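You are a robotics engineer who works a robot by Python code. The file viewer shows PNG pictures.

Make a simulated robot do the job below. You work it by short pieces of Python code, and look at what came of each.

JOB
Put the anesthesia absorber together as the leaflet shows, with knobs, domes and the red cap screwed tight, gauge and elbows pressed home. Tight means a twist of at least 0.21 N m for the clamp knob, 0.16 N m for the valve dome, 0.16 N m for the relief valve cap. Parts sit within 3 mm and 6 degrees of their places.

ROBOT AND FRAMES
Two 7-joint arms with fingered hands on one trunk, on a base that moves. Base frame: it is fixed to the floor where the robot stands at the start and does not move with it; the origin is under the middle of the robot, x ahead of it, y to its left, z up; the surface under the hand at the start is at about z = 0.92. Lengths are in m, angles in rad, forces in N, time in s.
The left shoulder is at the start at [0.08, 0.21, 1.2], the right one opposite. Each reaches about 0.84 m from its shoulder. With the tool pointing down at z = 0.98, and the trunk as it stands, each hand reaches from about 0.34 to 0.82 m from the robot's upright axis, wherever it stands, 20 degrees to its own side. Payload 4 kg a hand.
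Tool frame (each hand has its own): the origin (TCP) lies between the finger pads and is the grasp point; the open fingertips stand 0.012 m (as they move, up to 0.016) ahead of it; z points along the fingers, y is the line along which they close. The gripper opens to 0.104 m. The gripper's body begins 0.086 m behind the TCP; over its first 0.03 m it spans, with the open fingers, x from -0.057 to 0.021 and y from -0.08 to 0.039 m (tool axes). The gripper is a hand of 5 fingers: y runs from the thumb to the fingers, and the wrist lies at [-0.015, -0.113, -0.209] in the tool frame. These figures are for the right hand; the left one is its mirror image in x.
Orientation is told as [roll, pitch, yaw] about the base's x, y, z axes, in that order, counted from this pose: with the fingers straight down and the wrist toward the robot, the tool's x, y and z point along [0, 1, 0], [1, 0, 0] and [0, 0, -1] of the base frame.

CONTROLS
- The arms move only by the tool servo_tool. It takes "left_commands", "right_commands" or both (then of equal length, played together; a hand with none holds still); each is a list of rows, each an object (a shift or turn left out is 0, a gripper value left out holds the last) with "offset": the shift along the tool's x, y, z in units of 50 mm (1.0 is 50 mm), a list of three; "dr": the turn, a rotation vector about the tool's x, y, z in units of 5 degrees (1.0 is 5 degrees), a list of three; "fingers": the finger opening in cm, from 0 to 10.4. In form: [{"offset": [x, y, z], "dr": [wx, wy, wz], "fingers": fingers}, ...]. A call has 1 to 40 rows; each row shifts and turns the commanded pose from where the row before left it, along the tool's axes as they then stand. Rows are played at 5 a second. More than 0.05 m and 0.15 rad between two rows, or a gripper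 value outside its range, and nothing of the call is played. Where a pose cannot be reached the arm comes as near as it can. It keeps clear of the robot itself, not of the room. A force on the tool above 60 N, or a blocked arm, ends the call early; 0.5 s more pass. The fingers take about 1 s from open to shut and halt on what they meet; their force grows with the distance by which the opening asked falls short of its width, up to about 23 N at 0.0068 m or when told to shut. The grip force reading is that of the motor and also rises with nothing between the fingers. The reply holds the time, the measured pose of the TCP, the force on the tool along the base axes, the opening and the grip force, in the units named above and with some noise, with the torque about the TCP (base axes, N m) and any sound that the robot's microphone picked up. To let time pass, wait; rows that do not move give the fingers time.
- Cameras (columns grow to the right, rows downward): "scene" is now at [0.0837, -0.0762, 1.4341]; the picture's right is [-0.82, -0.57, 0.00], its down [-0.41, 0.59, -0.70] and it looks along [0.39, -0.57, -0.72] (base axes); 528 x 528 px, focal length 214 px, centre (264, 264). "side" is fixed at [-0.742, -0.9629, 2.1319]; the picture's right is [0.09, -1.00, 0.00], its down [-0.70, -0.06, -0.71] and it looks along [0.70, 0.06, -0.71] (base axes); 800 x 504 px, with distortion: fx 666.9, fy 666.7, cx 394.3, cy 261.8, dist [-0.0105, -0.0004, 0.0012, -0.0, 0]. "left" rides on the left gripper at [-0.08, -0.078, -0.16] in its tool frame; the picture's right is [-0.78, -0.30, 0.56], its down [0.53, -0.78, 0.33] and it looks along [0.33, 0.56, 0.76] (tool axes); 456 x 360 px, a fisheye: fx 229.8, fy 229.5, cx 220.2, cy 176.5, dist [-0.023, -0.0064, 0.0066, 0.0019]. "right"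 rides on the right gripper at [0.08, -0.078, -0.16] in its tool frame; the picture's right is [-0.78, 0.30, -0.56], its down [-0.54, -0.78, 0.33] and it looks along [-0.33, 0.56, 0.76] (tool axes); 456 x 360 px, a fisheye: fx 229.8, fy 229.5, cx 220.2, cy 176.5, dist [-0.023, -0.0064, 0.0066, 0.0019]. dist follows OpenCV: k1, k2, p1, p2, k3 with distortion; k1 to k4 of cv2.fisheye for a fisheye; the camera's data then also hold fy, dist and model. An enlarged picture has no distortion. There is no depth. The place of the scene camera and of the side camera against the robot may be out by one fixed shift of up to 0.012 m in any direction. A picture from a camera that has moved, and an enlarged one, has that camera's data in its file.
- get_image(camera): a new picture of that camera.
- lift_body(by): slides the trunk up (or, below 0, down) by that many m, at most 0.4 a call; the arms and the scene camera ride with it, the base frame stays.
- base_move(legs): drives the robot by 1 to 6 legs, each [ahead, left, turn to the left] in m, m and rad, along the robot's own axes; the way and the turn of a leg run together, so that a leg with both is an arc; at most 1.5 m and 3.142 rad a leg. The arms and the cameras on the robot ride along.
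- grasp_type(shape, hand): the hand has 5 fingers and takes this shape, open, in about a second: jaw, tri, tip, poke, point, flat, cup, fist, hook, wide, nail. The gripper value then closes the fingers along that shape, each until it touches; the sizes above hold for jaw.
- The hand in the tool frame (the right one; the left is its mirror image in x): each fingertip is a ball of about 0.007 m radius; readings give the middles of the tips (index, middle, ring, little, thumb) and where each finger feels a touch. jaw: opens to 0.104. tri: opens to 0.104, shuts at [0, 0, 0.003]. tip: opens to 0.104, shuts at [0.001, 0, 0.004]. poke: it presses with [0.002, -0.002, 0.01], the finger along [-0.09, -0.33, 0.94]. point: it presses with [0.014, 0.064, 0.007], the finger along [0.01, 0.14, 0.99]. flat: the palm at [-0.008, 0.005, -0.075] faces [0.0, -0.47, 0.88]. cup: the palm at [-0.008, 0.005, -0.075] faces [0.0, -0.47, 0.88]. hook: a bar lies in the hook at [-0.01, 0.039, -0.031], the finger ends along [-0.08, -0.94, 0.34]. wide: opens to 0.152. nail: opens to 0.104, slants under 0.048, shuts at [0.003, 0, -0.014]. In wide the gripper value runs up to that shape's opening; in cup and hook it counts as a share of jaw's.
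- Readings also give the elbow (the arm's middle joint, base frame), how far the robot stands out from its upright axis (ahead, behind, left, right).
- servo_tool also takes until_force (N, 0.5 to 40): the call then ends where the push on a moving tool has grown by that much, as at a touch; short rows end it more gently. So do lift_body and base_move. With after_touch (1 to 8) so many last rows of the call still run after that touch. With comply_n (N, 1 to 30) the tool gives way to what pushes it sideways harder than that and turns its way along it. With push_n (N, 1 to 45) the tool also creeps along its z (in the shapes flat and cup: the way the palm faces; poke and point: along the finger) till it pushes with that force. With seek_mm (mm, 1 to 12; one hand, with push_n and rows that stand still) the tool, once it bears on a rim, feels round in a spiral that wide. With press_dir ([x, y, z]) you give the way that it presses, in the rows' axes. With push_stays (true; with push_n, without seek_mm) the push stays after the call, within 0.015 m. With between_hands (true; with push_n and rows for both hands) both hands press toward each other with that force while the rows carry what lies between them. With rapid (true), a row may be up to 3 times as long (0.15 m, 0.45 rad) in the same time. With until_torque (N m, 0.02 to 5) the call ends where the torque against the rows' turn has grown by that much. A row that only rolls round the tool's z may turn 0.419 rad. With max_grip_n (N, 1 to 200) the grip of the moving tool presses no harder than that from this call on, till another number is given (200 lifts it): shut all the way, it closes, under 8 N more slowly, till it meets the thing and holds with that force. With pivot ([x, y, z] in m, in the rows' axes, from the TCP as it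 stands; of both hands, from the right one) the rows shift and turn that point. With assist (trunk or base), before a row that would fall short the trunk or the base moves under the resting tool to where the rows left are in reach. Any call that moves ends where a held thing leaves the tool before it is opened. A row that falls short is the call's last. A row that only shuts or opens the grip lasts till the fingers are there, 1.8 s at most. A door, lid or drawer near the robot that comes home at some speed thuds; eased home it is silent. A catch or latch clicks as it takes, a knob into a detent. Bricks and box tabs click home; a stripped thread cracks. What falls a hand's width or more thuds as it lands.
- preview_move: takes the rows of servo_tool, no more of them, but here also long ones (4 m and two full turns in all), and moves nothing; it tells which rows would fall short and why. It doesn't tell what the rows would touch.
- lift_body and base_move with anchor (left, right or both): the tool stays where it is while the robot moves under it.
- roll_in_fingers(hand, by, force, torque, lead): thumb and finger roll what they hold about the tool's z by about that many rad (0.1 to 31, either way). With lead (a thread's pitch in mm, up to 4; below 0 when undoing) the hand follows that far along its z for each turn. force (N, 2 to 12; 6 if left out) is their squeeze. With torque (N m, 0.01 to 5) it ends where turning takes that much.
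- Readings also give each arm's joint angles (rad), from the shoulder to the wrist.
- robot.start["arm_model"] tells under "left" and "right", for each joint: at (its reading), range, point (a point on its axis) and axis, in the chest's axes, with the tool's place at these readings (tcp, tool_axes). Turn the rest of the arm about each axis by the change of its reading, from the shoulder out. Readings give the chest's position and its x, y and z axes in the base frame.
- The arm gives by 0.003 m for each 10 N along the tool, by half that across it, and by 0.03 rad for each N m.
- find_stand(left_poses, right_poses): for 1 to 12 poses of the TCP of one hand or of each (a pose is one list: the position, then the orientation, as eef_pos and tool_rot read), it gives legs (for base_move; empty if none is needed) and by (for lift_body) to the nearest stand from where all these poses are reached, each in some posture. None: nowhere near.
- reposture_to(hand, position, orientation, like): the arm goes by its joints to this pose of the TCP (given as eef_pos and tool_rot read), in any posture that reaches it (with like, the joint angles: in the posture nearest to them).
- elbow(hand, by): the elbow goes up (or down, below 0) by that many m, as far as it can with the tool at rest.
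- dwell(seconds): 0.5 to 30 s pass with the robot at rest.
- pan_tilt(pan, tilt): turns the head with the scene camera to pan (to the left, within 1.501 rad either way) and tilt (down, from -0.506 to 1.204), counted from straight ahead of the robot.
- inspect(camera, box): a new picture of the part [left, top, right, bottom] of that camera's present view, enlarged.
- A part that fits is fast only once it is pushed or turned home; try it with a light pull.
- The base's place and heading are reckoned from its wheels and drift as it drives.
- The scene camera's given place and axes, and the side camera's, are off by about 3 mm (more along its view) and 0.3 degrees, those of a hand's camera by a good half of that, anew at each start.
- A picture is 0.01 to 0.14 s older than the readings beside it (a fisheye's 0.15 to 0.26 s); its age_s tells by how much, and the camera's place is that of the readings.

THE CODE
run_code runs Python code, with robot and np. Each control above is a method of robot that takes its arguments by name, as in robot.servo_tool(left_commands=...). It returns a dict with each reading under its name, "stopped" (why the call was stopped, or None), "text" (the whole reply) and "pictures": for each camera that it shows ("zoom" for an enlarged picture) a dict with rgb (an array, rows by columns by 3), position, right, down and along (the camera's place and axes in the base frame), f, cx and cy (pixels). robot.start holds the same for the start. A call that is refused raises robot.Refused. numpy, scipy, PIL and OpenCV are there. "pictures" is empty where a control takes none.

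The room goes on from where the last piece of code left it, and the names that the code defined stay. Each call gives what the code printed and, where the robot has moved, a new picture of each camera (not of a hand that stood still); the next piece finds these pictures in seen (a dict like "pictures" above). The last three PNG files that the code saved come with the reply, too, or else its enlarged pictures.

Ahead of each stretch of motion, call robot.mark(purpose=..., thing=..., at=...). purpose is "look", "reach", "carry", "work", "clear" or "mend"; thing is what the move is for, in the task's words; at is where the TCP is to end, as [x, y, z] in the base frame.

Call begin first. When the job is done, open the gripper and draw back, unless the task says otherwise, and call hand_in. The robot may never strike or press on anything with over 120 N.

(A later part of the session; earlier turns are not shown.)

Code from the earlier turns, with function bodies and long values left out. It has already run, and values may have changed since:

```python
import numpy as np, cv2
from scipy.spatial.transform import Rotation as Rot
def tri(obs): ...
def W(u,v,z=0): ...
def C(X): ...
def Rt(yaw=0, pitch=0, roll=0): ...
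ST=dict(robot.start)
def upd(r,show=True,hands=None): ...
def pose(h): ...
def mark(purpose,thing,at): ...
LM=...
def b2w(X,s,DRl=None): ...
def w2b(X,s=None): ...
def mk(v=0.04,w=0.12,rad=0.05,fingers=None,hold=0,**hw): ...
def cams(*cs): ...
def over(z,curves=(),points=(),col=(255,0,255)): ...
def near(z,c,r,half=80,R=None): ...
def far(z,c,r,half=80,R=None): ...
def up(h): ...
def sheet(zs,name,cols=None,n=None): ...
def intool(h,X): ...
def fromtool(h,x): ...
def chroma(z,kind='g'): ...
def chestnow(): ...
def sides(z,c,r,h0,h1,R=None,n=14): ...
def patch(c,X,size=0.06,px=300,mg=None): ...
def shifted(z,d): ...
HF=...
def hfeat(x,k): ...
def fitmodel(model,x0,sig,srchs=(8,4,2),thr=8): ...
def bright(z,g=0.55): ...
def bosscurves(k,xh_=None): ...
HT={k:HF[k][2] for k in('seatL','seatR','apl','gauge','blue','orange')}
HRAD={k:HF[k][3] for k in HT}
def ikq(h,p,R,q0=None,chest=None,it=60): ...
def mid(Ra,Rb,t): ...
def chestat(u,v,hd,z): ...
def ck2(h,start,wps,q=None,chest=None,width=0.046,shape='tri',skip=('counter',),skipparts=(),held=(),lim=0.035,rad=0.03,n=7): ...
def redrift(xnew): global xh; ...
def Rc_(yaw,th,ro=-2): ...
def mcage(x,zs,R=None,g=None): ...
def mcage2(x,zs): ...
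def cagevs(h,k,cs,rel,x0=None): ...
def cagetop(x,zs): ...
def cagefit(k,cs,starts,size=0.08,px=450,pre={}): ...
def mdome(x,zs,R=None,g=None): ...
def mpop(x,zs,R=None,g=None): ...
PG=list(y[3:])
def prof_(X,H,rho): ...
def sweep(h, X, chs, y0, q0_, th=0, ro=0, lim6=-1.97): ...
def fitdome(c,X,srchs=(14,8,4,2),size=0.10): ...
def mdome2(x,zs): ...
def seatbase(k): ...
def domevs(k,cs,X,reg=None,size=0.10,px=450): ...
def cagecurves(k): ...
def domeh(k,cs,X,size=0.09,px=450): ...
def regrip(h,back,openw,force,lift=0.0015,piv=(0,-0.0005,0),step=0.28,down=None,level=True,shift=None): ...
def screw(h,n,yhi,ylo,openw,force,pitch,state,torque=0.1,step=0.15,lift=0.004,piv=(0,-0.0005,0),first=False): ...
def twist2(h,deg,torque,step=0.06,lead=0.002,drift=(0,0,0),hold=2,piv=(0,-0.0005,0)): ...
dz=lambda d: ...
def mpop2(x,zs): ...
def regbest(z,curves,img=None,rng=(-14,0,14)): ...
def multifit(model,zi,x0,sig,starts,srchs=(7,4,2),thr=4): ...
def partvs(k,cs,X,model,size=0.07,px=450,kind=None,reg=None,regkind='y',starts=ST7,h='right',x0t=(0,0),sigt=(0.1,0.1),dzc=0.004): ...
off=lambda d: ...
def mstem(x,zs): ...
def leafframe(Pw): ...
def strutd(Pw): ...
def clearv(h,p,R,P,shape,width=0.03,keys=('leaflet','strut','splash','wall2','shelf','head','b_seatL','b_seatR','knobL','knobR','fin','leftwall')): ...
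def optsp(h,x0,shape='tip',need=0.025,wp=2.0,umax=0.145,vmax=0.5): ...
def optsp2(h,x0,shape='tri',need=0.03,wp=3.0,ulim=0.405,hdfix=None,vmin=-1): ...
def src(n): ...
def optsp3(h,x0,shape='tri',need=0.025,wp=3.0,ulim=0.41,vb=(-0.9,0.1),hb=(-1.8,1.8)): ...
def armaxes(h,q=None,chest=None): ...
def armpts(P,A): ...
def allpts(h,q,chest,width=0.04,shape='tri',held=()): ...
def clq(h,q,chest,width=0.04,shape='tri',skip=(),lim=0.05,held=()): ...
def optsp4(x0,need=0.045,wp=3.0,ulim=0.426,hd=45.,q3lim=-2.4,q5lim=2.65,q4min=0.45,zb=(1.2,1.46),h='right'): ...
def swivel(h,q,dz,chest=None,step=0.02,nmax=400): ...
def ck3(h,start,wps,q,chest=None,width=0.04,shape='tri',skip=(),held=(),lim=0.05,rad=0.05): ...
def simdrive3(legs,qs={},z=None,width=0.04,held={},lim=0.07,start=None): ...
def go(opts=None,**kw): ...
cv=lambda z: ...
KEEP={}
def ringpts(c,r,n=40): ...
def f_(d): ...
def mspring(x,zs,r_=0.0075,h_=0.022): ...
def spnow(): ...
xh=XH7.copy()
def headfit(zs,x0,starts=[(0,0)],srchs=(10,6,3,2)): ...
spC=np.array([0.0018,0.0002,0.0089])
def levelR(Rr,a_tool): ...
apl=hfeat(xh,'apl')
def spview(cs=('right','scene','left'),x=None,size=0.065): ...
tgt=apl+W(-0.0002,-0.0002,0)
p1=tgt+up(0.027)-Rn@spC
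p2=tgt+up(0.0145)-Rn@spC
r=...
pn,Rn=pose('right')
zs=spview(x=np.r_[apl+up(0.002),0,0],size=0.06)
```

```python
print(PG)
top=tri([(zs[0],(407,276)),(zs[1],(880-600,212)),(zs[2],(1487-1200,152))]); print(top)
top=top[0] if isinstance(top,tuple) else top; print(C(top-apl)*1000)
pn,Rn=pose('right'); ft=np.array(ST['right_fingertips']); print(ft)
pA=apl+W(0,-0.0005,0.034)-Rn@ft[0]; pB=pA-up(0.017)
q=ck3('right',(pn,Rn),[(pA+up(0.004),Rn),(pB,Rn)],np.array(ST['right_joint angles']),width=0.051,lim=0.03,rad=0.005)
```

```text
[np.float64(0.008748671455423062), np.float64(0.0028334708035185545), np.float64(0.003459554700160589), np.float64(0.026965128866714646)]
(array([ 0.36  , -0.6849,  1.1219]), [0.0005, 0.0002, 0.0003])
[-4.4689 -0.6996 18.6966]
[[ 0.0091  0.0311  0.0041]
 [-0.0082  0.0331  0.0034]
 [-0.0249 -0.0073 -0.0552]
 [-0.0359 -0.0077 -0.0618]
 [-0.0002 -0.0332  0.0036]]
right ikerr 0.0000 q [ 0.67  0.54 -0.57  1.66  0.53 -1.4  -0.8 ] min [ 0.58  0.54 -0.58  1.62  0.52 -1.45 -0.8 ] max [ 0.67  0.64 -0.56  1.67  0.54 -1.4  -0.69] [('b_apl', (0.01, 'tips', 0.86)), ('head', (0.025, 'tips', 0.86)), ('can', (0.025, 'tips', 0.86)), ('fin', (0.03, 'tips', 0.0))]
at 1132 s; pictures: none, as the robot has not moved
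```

```python
pA=apl+W(0.0005,-0.0002,0.033)-Rn@ft[0]; pB=pA-up(0.0135)
mark('mend','spring',pB)
go(None,right=[(pA+up(0.006),Rn),(pA,Rn)],v=0.012,rad=0.005,hold=1)
go({'until_force':2.5},right=[(pB,Rn)],v=0.003,hold=2)
print(C(fromtool('right',np.array(ST['right_fingertips'][0]))-apl)*1000)
zs=spview(x=np.r_[apl-up(0.001),0,0],size=0.06)
```

```text
t=1133.0 stopped=None
 right uvz=[ 0.6654 -0.4513  1.1437] rpy=[-20.   -0.3 100.5] w=0.0508 gf=0.1 F=[-0.3, -0.2, -0.7] T=[-0.02, 0.03, 0.0] q=[ 0.66  0.57 -0.56  1.68  0.54 -1.44 -0.78] el=[ 0.511 -0.79   1.167]
 | right joints allow a turn about the tool's z of: [4.014, -2.793]
   right err uvz mm [-1.3 -1.2  0.7] deg [-0.08  0.1  -0.06]
t=1134.9 stopped=stopped in row 7 (right hand): the force on the tool changed by as much as was asked; the commanded pose now lies on the row's line, as far along as the tool got
 right uvz=[ 0.668  -0.4488  1.1329] rpy=[-20.   -0.3 100.6] w=0.0518 gf=0.0 F=[-0.6, 0.2, 0.4] T=[0.06, 0.03, -0.01] q=[ 0.66  0.56 -0.56  1.66  0.53 -1.41 -0.79] el=[ 0.507 -0.792  1.164]
 | right_touch: [[0.0117, 0.0317, 0.0084], -, -, -, -]
 | right joints allow a turn about the tool's z of: [4.014, -2.793]
   right err uvz mm [1.3 1.3 3.4] deg [-0.08  0.1   0.06]
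[ 0.7296  3.2263 24.1873]
  shift right [17.6  3. ] (66, 0.27) 15.3
  shift scene [-0.9 -7. ] (80, 0.19) 12.2
  shift left [ 12.3 -12.7] (64, 0.11) 6.6
at 1135 s; pictures: scene, right, side, g2.png
```

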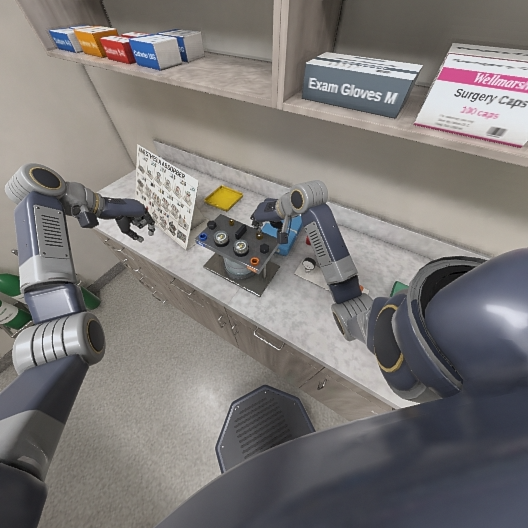

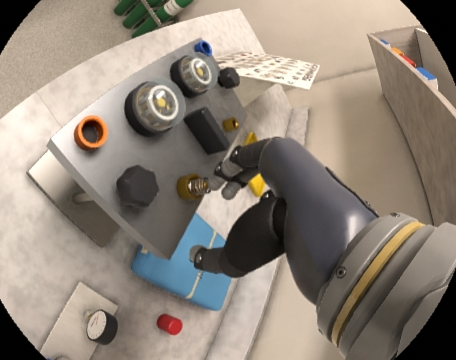

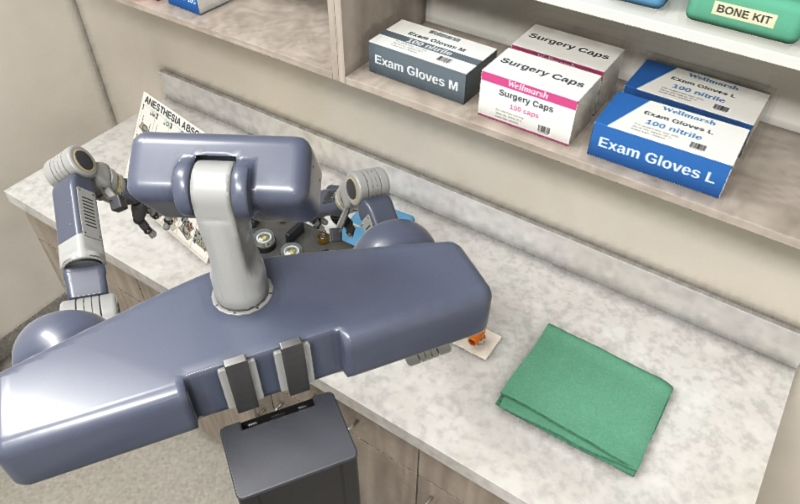

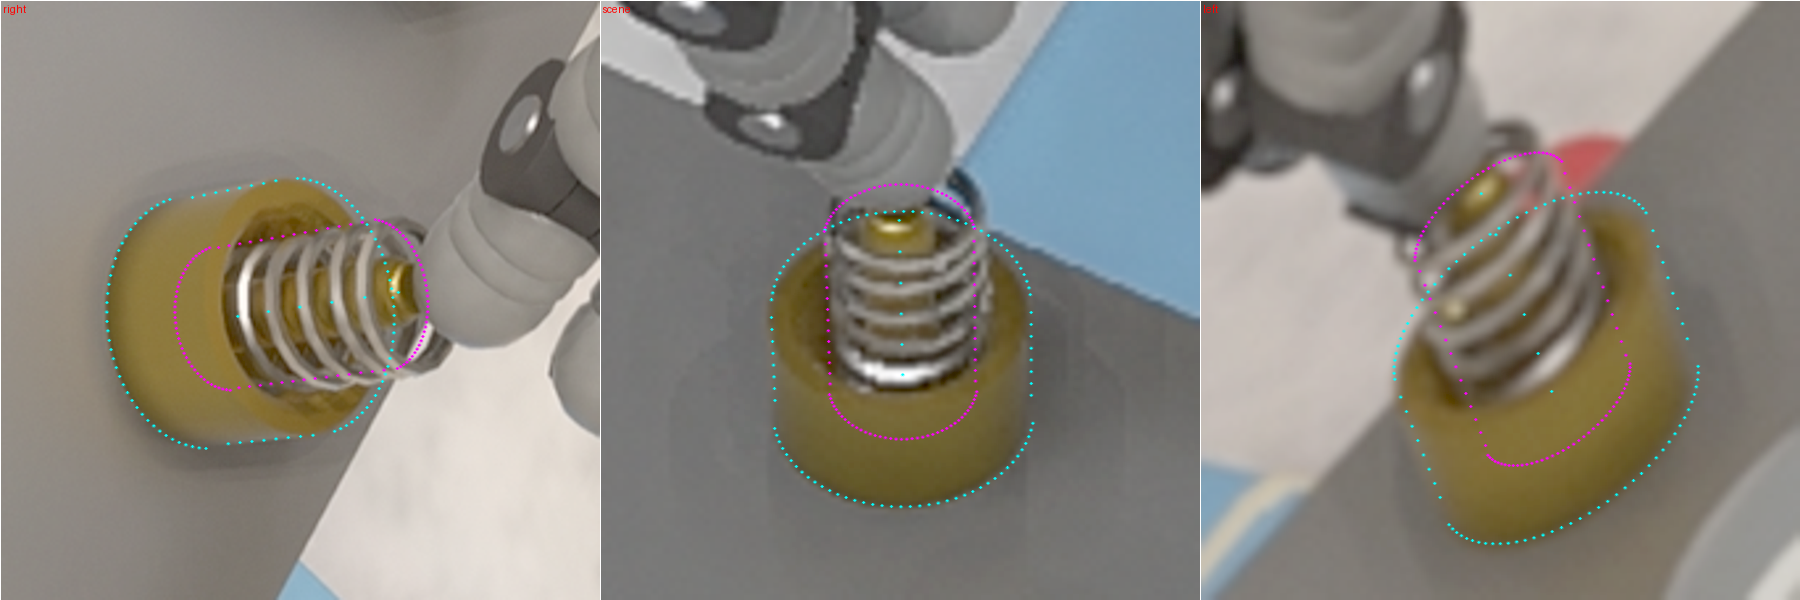

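```python
cams('right','scene','left')
zz=[patch(c_,apl+up(0.01),0.04,600) for c_ in ('right','scene','left')]
zz=[shifted(z,np.array(d)*1.5) if False else z for z,d in zip(zz,[(0,0)]*3)]
tipc=fromtool('right',np.array(ST['right_fingertips'][0]))
sheet([over(bright(z),[ringpts(tipc,0.0005,4),ringpts(apl,0.0129)]) for z in zz],'g2.png',3,600)
r=robot.dwell(seconds=0.5); upd(r); print(C(fromtool('right',np.array(ST['right_fingertips'][0]))-apl)*1000, r.get('right_touch'))
```

```text
t=1135.7 stopped=None
 left uvz=[ 0.4026 -0.1916  1.1888] rpy=[-0.1 -0.2 -9. ] w=0.0153 gf=0.0 F=[0.1, 0.7, -0.5] T=[0.01, -0.04, 0.03] q=[ 0.05  1.1  -0.16  0.83  0.72 -1.6  -1.  ] el=[ 0.129 -0.385  1.276]
 right uvz=[ 0.6677 -0.4491  1.1334] rpy=[-20.1  -0.3 100.6] w=0.0518 gf=0.1 F=[-0.4, 0.1, 1.2] T=[0.07, 0.03, 0.0] q=[ 0.66  0.56 -0.56  1.66  0.53 -1.41 -0.79] el=[ 0.507 -0.792  1.164]
 | left_mean force: [-0.08, -0.07, -0.45]
 | right_mean force: [-0.1, -0.11, 1.34]
 | right_touch: [[0.0115, 0.0333, 0.0101], -, -, -, -]
[ 0.8192  2.7089 24.0213] [[0.0115, 0.0333, 0.0101], None, None, None, None]
at 1136 s; pictures: scene, side, g2.png
```

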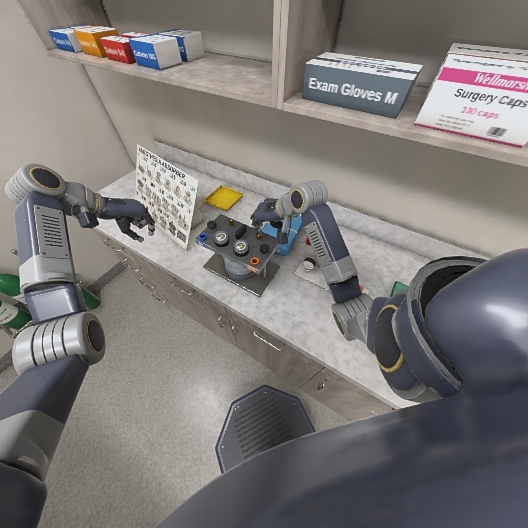

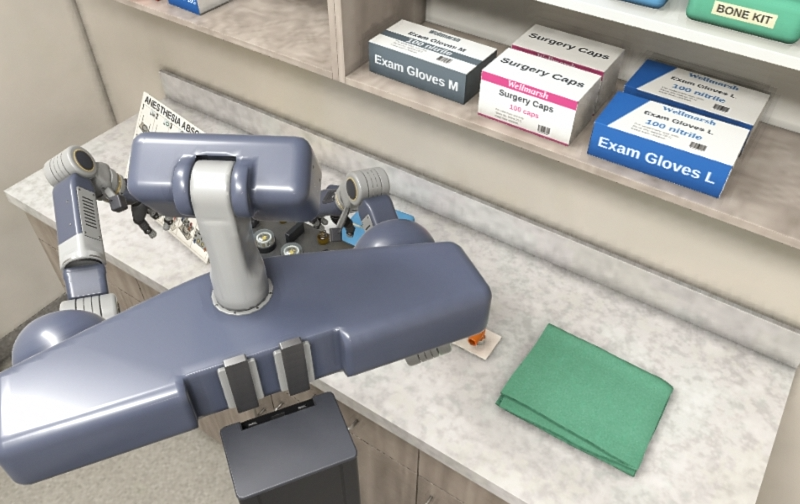

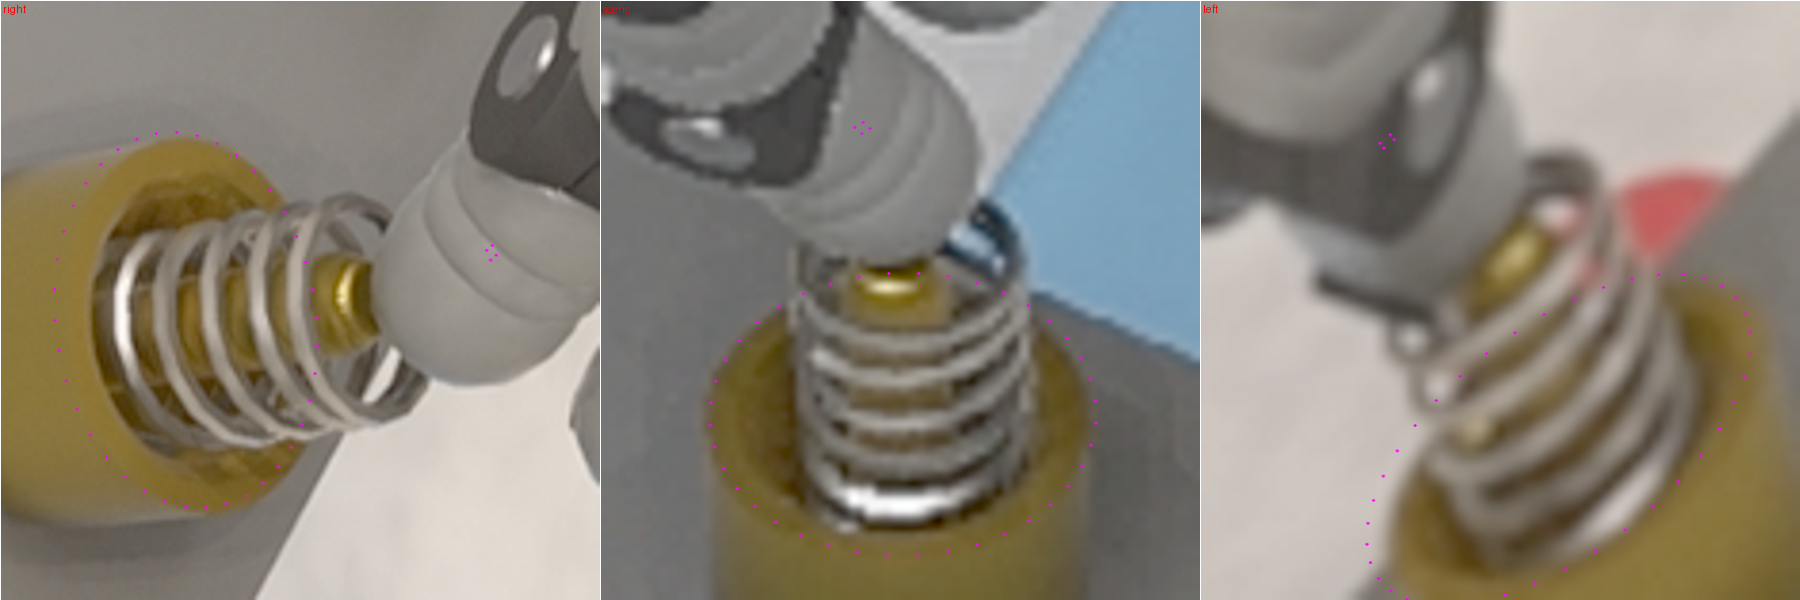

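```python
pn,Rn=pose('right'); mark('clear','spring',pn+up(0.02))
go(None,right=[(pn+up(0.02),Rn)],v=0.012,hold=1)
cams('right','scene','left'); zz=[]
for c_ in ('right','scene','left'):
    z=patch(c_,apl+up(0.004),0.05,600); zz.append(regbest(z,bosscurves('apl'),img=chroma(z,'y')))
sheet([over(over(bright(z),[ringpts(apl,0.0129)],col=(0,255,255)),[ringpts(apl+up(0.012),0.007),ringpts(apl+up(0.012),0.0025,12)]) for z in zz],'g2.png',3,600)
```

```text
t=1136.5 stopped=None
 right uvz=[ 0.6672 -0.4483  1.1535] rpy=[-20.5  -0.4 100.6] w=0.0515 gf=0.1 F=[0.6, 0.2, -0.2] T=[-0.03, 0.03, -0.01] q=[ 0.65  0.6  -0.55  1.68  0.54 -1.46 -0.77] el=[ 0.519 -0.787  1.171]
 | right joints allow a turn about the tool's z of: [4.014, -2.793]
   right err uvz mm [-0.6  0.8  0.1] deg [ 0.19 -0.37 -0.06]
  shift right [25.6 11.7] (27, 0.22) 4.4
  shift scene [ -0.9 -11. ] (67, 0.13) 9.1
  shift left [-2.2 -1.2] (47, 0.12) 4.5
at 1137 s; pictures: scene, right, side, g2.png
```

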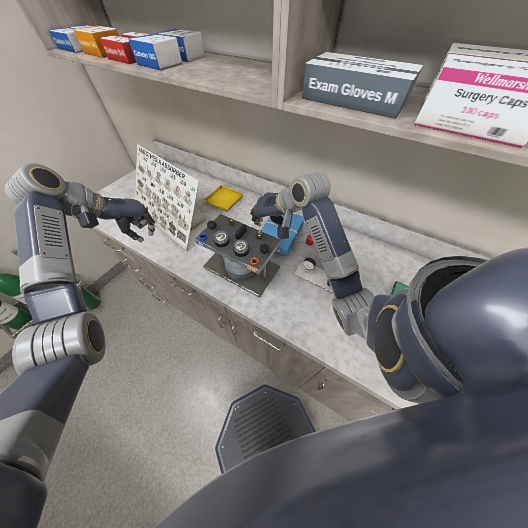

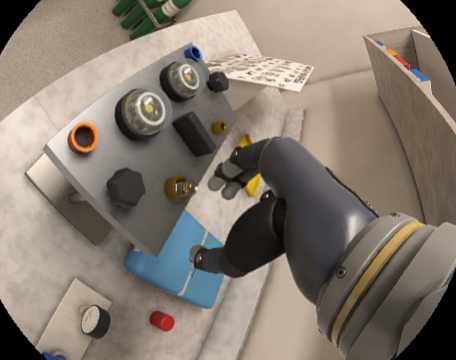

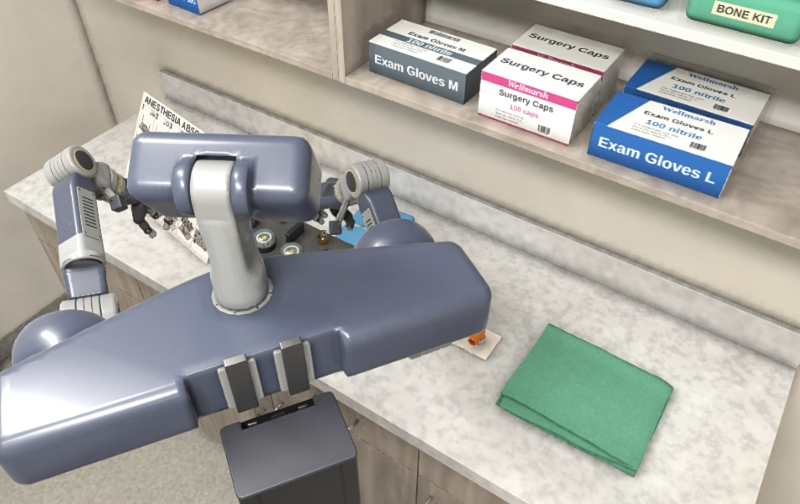

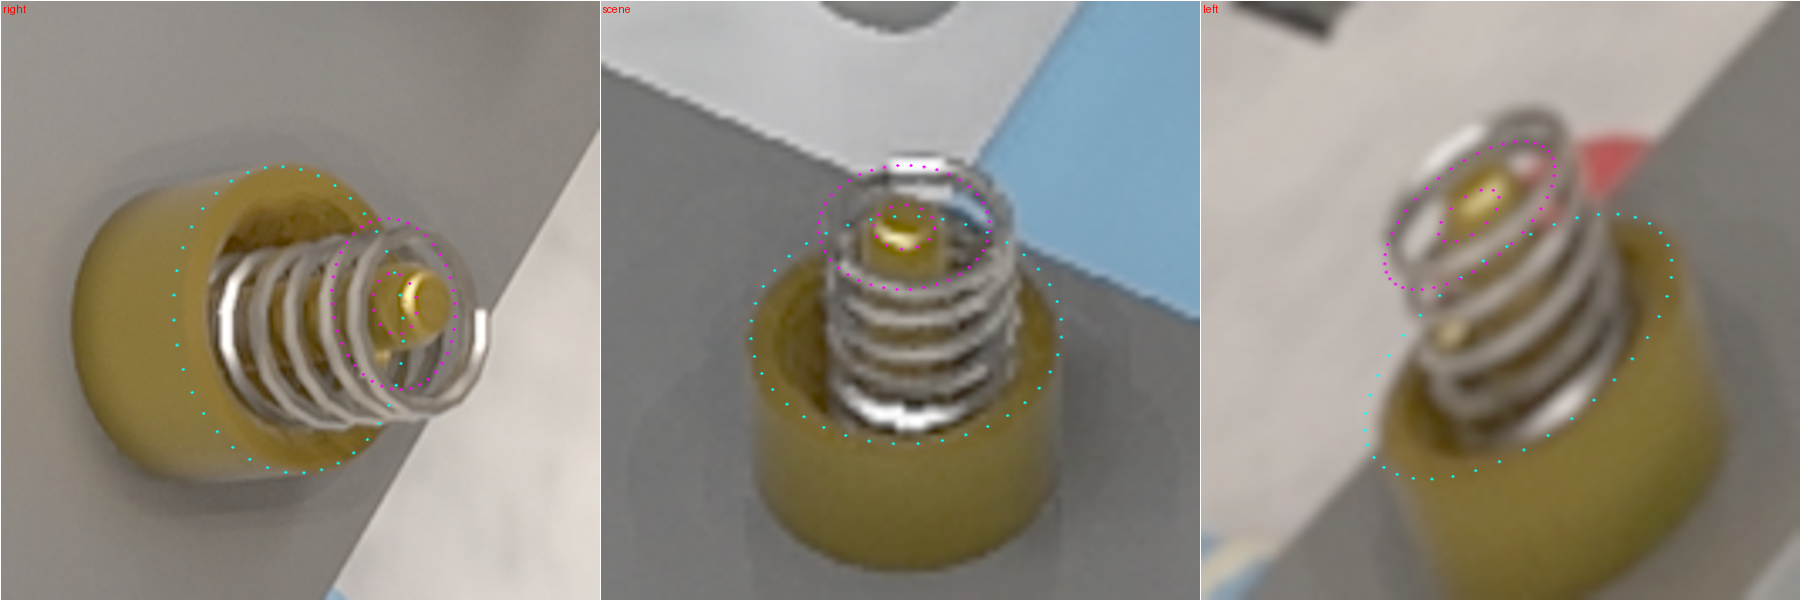

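```python
def mcyl(c0,Rr,r_,h_,zs,ch=0.0025):
    a=Rr[:,2]; out=[]
    for z in zs:
        out+=[(z,P_) for P_ in [near(z,c0,r_,80,R=Rr),far(z,c0+a*h_,r_-ch,55,R=Rr)]+sides(z,c0,r_,0.002,h_-ch-0.002,R=Rr,n=14)]
    return out
I3=np.eye(3)
rk=[chroma(z,'r') for z in KEEP['red']]
c7=w2b(LM['red'],7); y,q=fitmodel(lambda y:mcyl(np.r_[y[:2],0.919],I3,y[2],y[3],rk,y[4]),np.r_[c7[:2],0.018,0.0354,0.0025],[0.005,0.005,0.003,0.003,0.001],srchs=(20,10,5,3),thr=4); print(y,q,C(b2w(np.r_[y[:2],0.919],7)))
RC=y[2:].copy(); redw=b2w(np.r_[y[:2],0.919],7)
c9=w2b(redw); zz=[patch(c_,c9+up(0.017),0.08,450) for c_ in ('right','scene')]
y2,q=fitmodel(lambda y:mcyl(np.r_[y[:2],0.919],I3,RC[0],RC[1],[chroma(zz[0],'r')],RC[2]),c9[:2],[0.005,0.005],srchs=(20,10,5,3),thr=4); print(C(np.r_[y2,0.919]),C(c9),q)
sheet([over(z,[P_ for _,P_ in mcyl(np.r_[y[:2],0.919],I3,RC[0],RC[1],[z],RC[2])],col=(0,255,255)) for z in KEEP['red']]+[over(z,[P_ for _,P_ in mcyl(np.r_[y2,0.919],I3,RC[0],RC[1],[z],RC[2])],col=(0,255,255)) for z in zz],'g2.png',3,500)
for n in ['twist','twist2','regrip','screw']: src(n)
```

```text
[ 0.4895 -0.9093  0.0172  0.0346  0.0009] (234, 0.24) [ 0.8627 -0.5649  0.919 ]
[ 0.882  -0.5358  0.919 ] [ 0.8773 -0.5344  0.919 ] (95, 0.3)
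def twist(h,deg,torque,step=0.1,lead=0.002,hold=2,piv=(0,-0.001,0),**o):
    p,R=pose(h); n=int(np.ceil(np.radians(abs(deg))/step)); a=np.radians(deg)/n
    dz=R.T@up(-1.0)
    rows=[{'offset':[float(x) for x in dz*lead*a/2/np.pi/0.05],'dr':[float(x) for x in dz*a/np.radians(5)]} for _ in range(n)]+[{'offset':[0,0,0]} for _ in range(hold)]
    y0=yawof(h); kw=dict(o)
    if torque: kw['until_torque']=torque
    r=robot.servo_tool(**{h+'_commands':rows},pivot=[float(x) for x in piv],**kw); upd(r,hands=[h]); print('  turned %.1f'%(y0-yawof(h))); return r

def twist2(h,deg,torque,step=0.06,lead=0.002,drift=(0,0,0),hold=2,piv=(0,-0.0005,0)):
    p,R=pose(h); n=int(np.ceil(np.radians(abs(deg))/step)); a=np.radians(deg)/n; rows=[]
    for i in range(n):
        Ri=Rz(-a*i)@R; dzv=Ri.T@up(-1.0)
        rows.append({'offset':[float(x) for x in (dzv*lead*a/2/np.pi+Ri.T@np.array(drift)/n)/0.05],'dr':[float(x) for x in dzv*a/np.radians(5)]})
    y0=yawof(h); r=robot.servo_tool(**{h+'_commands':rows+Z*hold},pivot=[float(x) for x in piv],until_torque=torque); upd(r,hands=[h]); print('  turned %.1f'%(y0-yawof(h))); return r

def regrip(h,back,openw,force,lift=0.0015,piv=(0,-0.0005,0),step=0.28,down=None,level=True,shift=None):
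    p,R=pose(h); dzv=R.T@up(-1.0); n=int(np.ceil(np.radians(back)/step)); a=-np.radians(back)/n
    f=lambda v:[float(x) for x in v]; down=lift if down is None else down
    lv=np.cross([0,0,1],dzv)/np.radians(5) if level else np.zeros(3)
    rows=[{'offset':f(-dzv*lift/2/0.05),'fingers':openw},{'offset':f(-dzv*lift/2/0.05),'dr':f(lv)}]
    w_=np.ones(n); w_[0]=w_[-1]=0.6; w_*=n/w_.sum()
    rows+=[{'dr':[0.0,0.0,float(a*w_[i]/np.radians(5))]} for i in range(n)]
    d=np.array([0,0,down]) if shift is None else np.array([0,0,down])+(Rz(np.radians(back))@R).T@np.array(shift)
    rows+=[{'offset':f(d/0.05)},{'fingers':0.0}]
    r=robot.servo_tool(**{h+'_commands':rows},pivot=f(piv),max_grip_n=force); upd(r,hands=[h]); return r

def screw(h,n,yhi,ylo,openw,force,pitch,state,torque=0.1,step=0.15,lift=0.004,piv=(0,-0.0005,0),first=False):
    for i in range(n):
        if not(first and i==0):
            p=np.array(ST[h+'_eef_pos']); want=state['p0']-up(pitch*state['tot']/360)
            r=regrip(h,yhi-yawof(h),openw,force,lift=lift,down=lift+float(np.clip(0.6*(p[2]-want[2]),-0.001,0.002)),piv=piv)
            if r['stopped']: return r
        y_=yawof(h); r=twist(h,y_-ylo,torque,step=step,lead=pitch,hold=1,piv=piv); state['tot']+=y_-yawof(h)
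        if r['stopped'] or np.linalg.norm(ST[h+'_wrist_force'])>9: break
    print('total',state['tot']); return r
at 1137 s; pictures: g2.png
```

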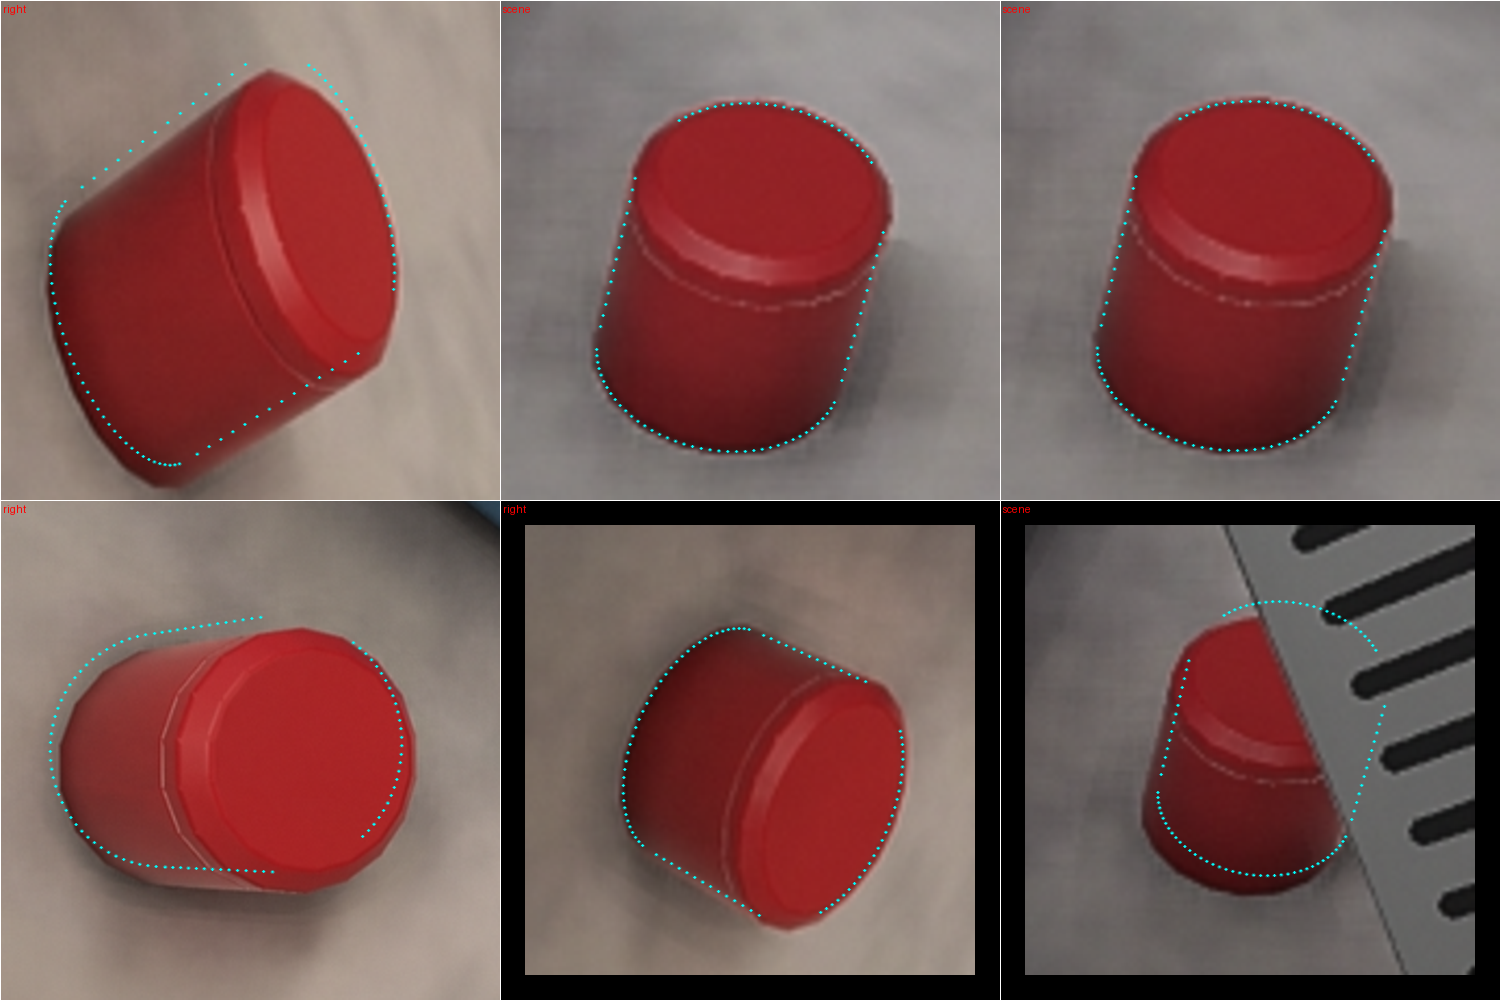

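```python
RC=np.array([0.0175,0.035,0.0012]); capb=W(0.879,-0.535,0.919); qn=np.array(ST['right_joint angles'])
for yw in (0,20,40,60,80):
    Rg=Rt(np.radians(yw)) if False else Rc_(yw,0,0); pg=capb+up(0.0285); q,e=ikq('right',pg,Rg,qn); print(yw,q.round(2),'%.4f'%e,clq('right',q,chestnow(),0.052,skip=('redcap',),lim=0.03))
print('APL')
for yw in (150,135,120,100,80,60,40,20,0):
    Rg=Rc_(yw,0,0); pg=apl+up(0.018); q,e=ikq('right',pg,Rg,qn); print(yw,q.round(2),'%.4f'%e,clq('right',q,chestnow(),0.047,skip=('b_apl','head','can'),lim=0.02))
print(HF,HT,HRAD)
```

```text
0 [ 0.5   0.73 -0.23  0.68 -0.33 -0.93  0.88] 0.0000 {'counter': (0.018, 'tips'), 'spay': (0.03, 'index')}
20 [ 0.6   0.69 -0.26  0.75 -0.05 -0.81  0.36] 0.0000 {'counter': (0.018, 'tips'), 'spay': (0.016, 'index')}
40 [ 0.69  0.72 -0.3   0.71  0.34 -0.78 -0.23] 0.0000 {'counter': (0.018, 'tips'), 'spay': (0.005, 'index')}
60 [ 0.73  0.82 -0.31  0.54  0.7  -0.84 -0.82] 0.0000 {'counter': (0.018, 'tips'), 'spay': (-0.002, 'index')}
80 [ 0.7   1.06 -0.28  0.1   0.97 -0.92 -1.41] 0.0000 {'counter': (0.018, 'tips'), 'spay': (-0.004, 'index')}
APL
150 [ 0.48  1.06 -0.58  0.77  1.16 -1.76 -1.56] 0.0000 {'b_seatR': (0.016, 'index')}
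135 [ 0.53  0.96 -0.53  0.96  1.09 -1.68 -1.29] 0.0000 {'fin': (0.016, 'index')}
120 [ 0.56  0.85 -0.5   1.14  0.98 -1.6  -1.04] 0.0000 {'fin': (0.013, 'index')}
100 [ 0.56  0.73 -0.47  1.34  0.78 -1.51 -0.69] 0.0000 {'fin': (0.013, 'index')}
80 [ 0.52  0.64 -0.46  1.48  0.53 -1.45 -0.33] 0.0000 {'fin': (0.012, 'index')}
60 [ 0.45  0.59 -0.46  1.57  0.25 -1.44  0.06] 0.0000 {'fin': (0.018, 'index'), 'knobR': (0.016, 'tips')}
40 [ 0.34  0.58 -0.45  1.57 -0.02 -1.52  0.44] 0.0000 {'knobR': (0.015, 'tips')}
20 [ 0.22  0.62 -0.43  1.51 -0.23 -1.65  0.8 ] 0.0000 {}
0 [ 0.1   0.7  -0.38  1.37 -0.37 -1.8   1.12] 0.0000 {'b_seatR': (0.019, 'thumb')}
{'seatL': (-0.03988, -0.0373875, 0.0115, 0.0206, 0.0175), 'seatR': (0.03988, -0.0373875, 0.0115, 0.0206, 0.0175), 'apl': (0.060019399999999994, 0.0482548, 0.015, 0.0129, 0.0096), 'gauge': (-0.0601191, 0.048653600000000005, 0.0125, 0.0095, 0.0058), 'blue': (-0.1044856, -0.056829000000000005, 0.011, 0.0131, 0.0099), 'orange': (0.1044856, -0.056829000000000005, 0.011, 0.0131, 0.0099), 'holeL': (-0.10817449999999999, 0.0, 0, 0.0059, 0.0059), 'holeR': (0.10817449999999999, 0.0, 0, 0.0059, 0.0059)} {'seatL': 0.035, 'seatR': 0.035, 'apl': 0.015, 'gauge': 0.0125, 'blue': 0.011, 'orange': 0.011} {'seatL': 0.026, 'seatR': 0.026, 'apl': 0.0129, 'gauge': 0.0095, 'blue': 0.0131, 'orange': 0.0131}
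at 1137 s; pictures: none, as the robot has not moved
```

```python
pn,Rn=pose('right'); Rg=Rc_(10,0,0); ph=capb+up(0.058)
wps=[(pn+W(0.07,-0.06,-0.015),mid(Rn,Rg,0.3)),(ph+W(-0.04,-0.015,0.06),mid(Rn,Rg,0.8)),(ph+up(0.01),Rg),(ph,Rg)]
q=ck3('right',(pn,Rn),wps,qn,width=0.054,lim=0.045,rad=0.04,skip=('redcap',))
def prev(**kw):
    r=robot.preview_move(**mk(**kw)[0]); print(r['text'])
prev(right=wps,v=0.035,w=0.13,rad=0.04); print(ph)
```

```text
right ikerr 0.0000 q [ 0.57  0.7  -0.26  0.83 -0.18 -0.96  0.6 ] min [ 0.57  0.49 -0.55  0.83 -0.18 -1.46 -0.77] max [ 0.74  0.7  -0.26  1.69  0.55 -0.96  0.6 ] [('spay', (0.027, 'tips', 0.97)), ('b_apl', (0.035, 'tips', 0.06))]
every row is in reach
right fingertips at the last pose, as now bent (base frame): [[0.538, -0.899, 0.972], [0.533, -0.915, 0.972], [0.49, -0.918, 1.031], [0.485, -0.928, 1.038], [0.472, -0.886, 0.973]]
[ 0.5051 -0.8965  0.977 ]
at 1137 s; pictures: scene, side
```

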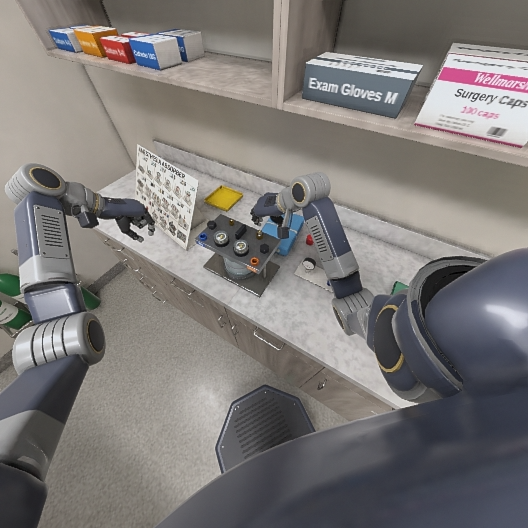

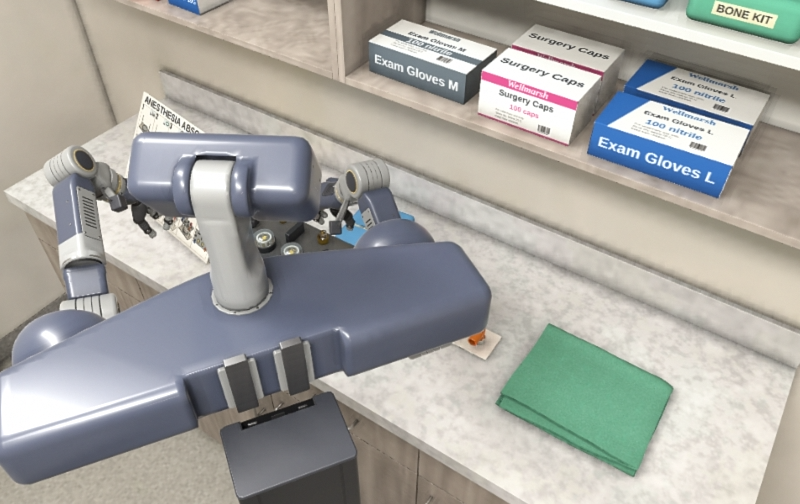

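```python
mark('reach','red cap',capb+up(0.028))
go(None,right=wps,v=0.035,w=0.13,rad=0.04,fingers=5.4,hold=2)
cams('right','scene')
zz=[patch(c_,capb+up(0.02),0.09,500) for c_ in ('right','scene')]
for z in zz:
    y2,q=fitmodel(lambda y:mcyl(np.r_[y[:2],0.919],I3,RC[0],RC[1],[chroma(z,'r')],RC[2]),capb[:2],[0.005,0.005],srchs=(20,10,5,3),thr=4); print(C(np.r_[y2,0.919]),q)
    if z is zz[0]: yr=y2
sheet([over(z,[P_ for _,P_ in mcyl(np.r_[yr,0.919],I3,RC[0],RC[1],[z],RC[2])],col=(0,255,255)) for z in zz],'g2.png',2,500)
```

```text
t=1140.0 stopped=None
 right uvz=[ 0.8779 -0.5361  0.9753] rpy=[-0.1  0.2 10.4] w=0.0535 gf=0.0 F=[-0.5, -0.1, 0.5] T=[-0.01, 0.0, 0.0] q=[ 0.55  0.69 -0.23  0.84 -0.19 -0.95  0.58] el=[ 0.528 -0.757  1.185]
 | left_mean force: [-0.2, -0.62, -0.09]
 | right_mean force: [0.14, -0.32, 0.52]
 | right joints allow a turn about the tool's z of: [0.873, -1.222]
   right err uvz mm [-1.1 -1.1 -1.7] deg [-0.15  0.21  0.37]
[ 0.8791 -0.536   0.919 ] (94, 0.37)
[ 0.8772 -0.5355  0.919 ] (77, 0.46)
at 1140 s; pictures: scene, right, side, g2.png
```

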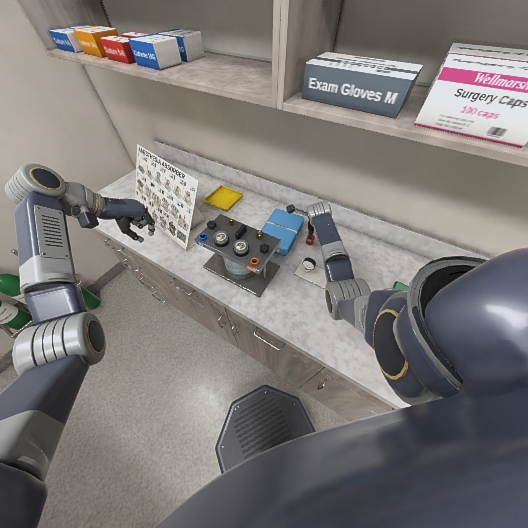

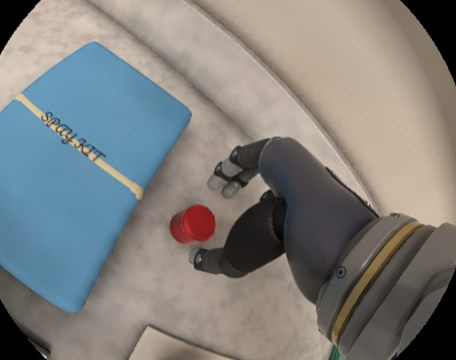

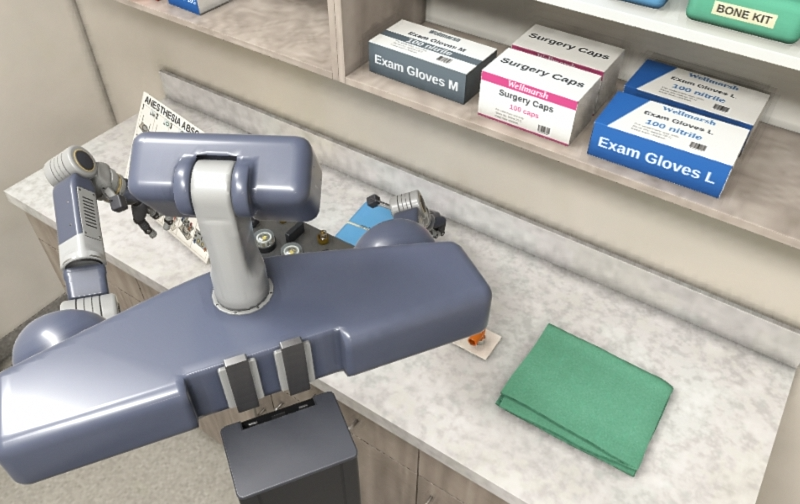

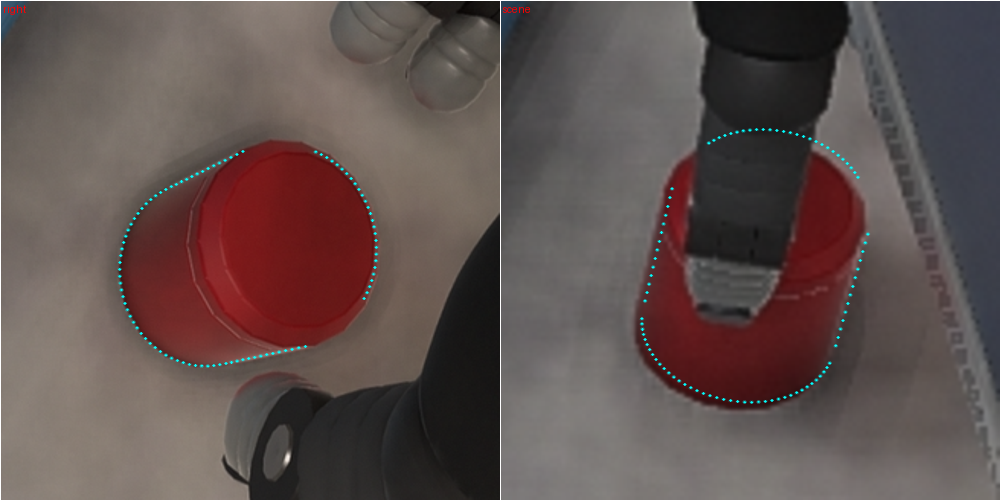

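```python
capb=W(0.8787,-0.5358,0.919); Rg=Rc_(10,0,0); pg=capb+up(0.0275)
go({'until_force':3.5},right=[(capb+up(0.048),Rg),(pg,Rg)],v=0.008,rad=0.004,hold=1)
if ST['stopped'] is None:
    r=robot.servo_tool(right_commands=[{'fingers':0}],max_grip_n=7); upd(r,hands=['right']); print(ST['right_fingertips'])
    capT=intool('right',capb); print(capT)
    pn,Rn=pose('right'); mark('carry','red cap',hfeat(xh,'apl')+up(0.03))
    go(None,right=[(pn+up(0.03),Rn)],v=0.012,hold=1)
def mcap(x,zs): return mcyl(x[:3],Rot.from_rotvec(W(x[3],x[4],0)).as_matrix(),RC[0],RC[1],zs,RC[2])
cams('right','scene'); X=fromtool('right',capT)
zz=[patch(c_,X+up(0.02),0.09,500) for c_ in ('right','scene')]
sheet([over(z,[P_ for _,P_ in mcap(np.r_[X,0,0],[z])],col=(0,255,255)) for z in zz],'g2.png',2,500)
```

```text
t=1142.6 stopped=None
 right uvz=[ 0.8798 -0.5345  0.9484] rpy=[ 0.1 -0.3  9.8] w=0.0535 gf=0.0 F=[-0.5, -0.5, 0.6] T=[0.0, -0.02, 0.01] q=[ 0.54  0.69 -0.23  0.74 -0.22 -0.86  0.64] el=[ 0.531 -0.756  1.183]
 | right joints allow a turn about the tool's z of: [0.698, -1.222]
   right err uvz mm [1.1 1.3 1.9] deg [ 0.16 -0.26 -0.2 ]
t=1144.3 stopped=None
 right uvz=[ 0.8797 -0.535   0.9481] rpy=[ 0.  -0.2  9.8] w=0.0302 gf=6.3 F=[-0.1, 0.4, -0.3] T=[-0.01, 0.0, 0.03] q=[ 0.54  0.69 -0.23  0.74 -0.22 -0.86  0.64] el=[ 0.529 -0.757  1.184]
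 | left_mean force: [-0.17, 0.08, -0.08]
 | right_mean force: [0.0, 0.1, 0.3]
 | right_touch: [[0.0065, 0.0154, 0.0035], [-0.0063, 0.0168, 0.003], -, -, [0.0006, -0.0182, 0.0035]]
 | right joints allow a turn about the tool's z of: [0.698, -1.222]
[[0.0095, 0.0191, 0.0038], [-0.0092, 0.0209, 0.0026], [-0.0238, -0.0065, -0.0591], [-0.0363, -0.0085, -0.0652], [-0.0005, -0.0239, 0.0036]]
[-0.0006 -0.0012  0.0291]
t=1145.7 stopped=None
 right uvz=[ 0.879  -0.5354  0.9775] rpy=[ 0.1 -0.2  9.8] w=0.0296 gf=6.7 F=[0.2, -0.3, 0.4] T=[-0.04, 0.03, 0.02] q=[ 0.57  0.69 -0.26  0.85 -0.18 -0.96  0.61] el=[ 0.53  -0.76   1.184]
 | right_touch: [[0.0067, 0.0153, 0.0039], [-0.0062, 0.0165, 0.0029], -, -, [0.0004, -0.0182, 0.0019]]
 | right joints allow a turn about the tool's z of: [0.873, -1.222]
   right err uvz mm [-0.7 -0.4 -0.6] deg [0.11 0.02 0.  ]
at 1146 s; pictures: scene, right, side, g2.png
```

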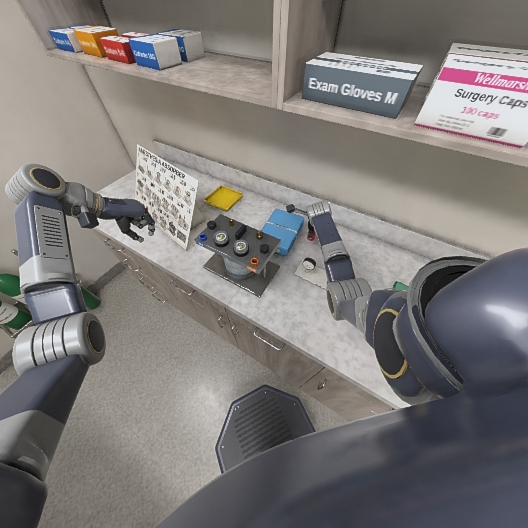

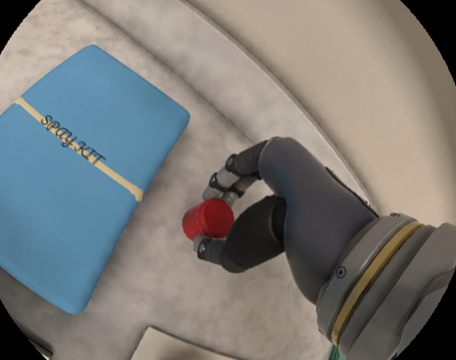

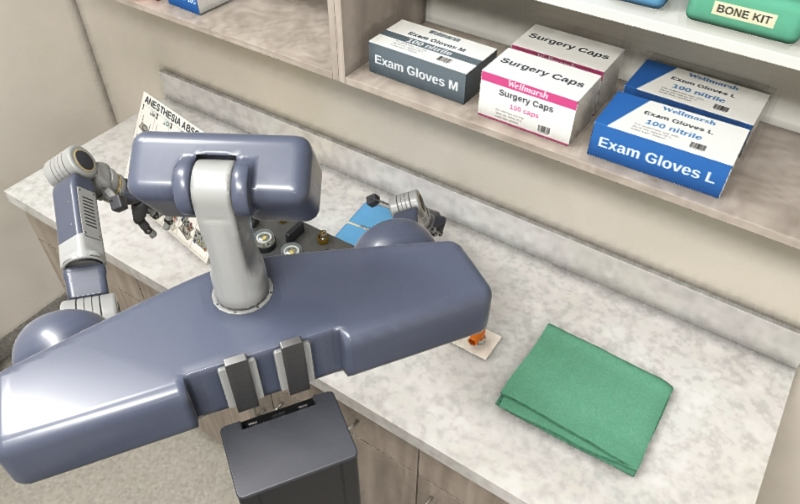

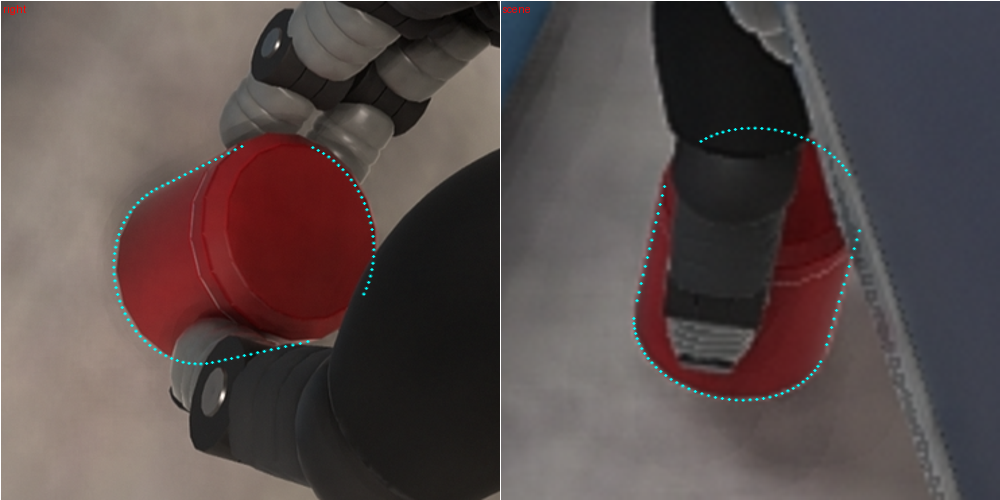

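```python
pn,Rn=pose('right'); apl=hfeat(xh,'apl'); Rg=Rc_(120,0,0); ph=apl+up(0.020)-Rg@capT
HC=[(capT-np.array([0,0,0.012]),0.021)]
wps=[(pn+W(-0.025,-0.005,0.07),Rc_(25,0,0)),(ph+W(0.11,-0.055,-0.025),Rc_(50,0,0)),(ph+W(0.045,-0.015,0.012),Rc_(85,0,0)),(ph+up(0.008),Rg),(ph,Rg)]
q=ck3('right',(pn,Rn),wps,np.array(ST['right_joint angles']),width=0.033,held=HC,lim=0.045,rad=0.03,skip=('redcap',))
prev(right=wps,v=0.035,w=0.13,rad=0.03); print(ph)
```

```text
right ikerr 0.0000 q [ 0.51  0.89 -0.41  1.17  0.93 -1.68 -1.  ] min [ 0.51  0.63 -0.41  0.84 -0.18 -1.69 -1.  ] max [ 0.65  0.89 -0.26  1.43  0.94 -0.96  0.61] [('b_apl', (0.011, 'held', 0.97)), ('counter', (0.02, 'held', 0.0)), ('spay', (0.026, 'held', 0.0)), ('head', (0.026, 'held', 0.97)), ('shelf', (0.026, 'wrist', 0.84)), ('can', (0.026, 'held', 0.97)), ('knobR', (0.035, 'held', 0.97)), ('fin', (0.036, 'tips', 0.97)), ('b_seatR', (0.04, 'tips', 0.97))]
every row is in reach
right fingertips at the last pose, as now bent (base frame): [[0.355, -0.667, 1.148], [0.372, -0.664, 1.149], [0.389, -0.689, 1.218], [0.401, -0.691, 1.222], [0.365, -0.71, 1.149]]
[ 0.3637 -0.6853  1.1523]
at 1146 s; pictures: scene, side
```

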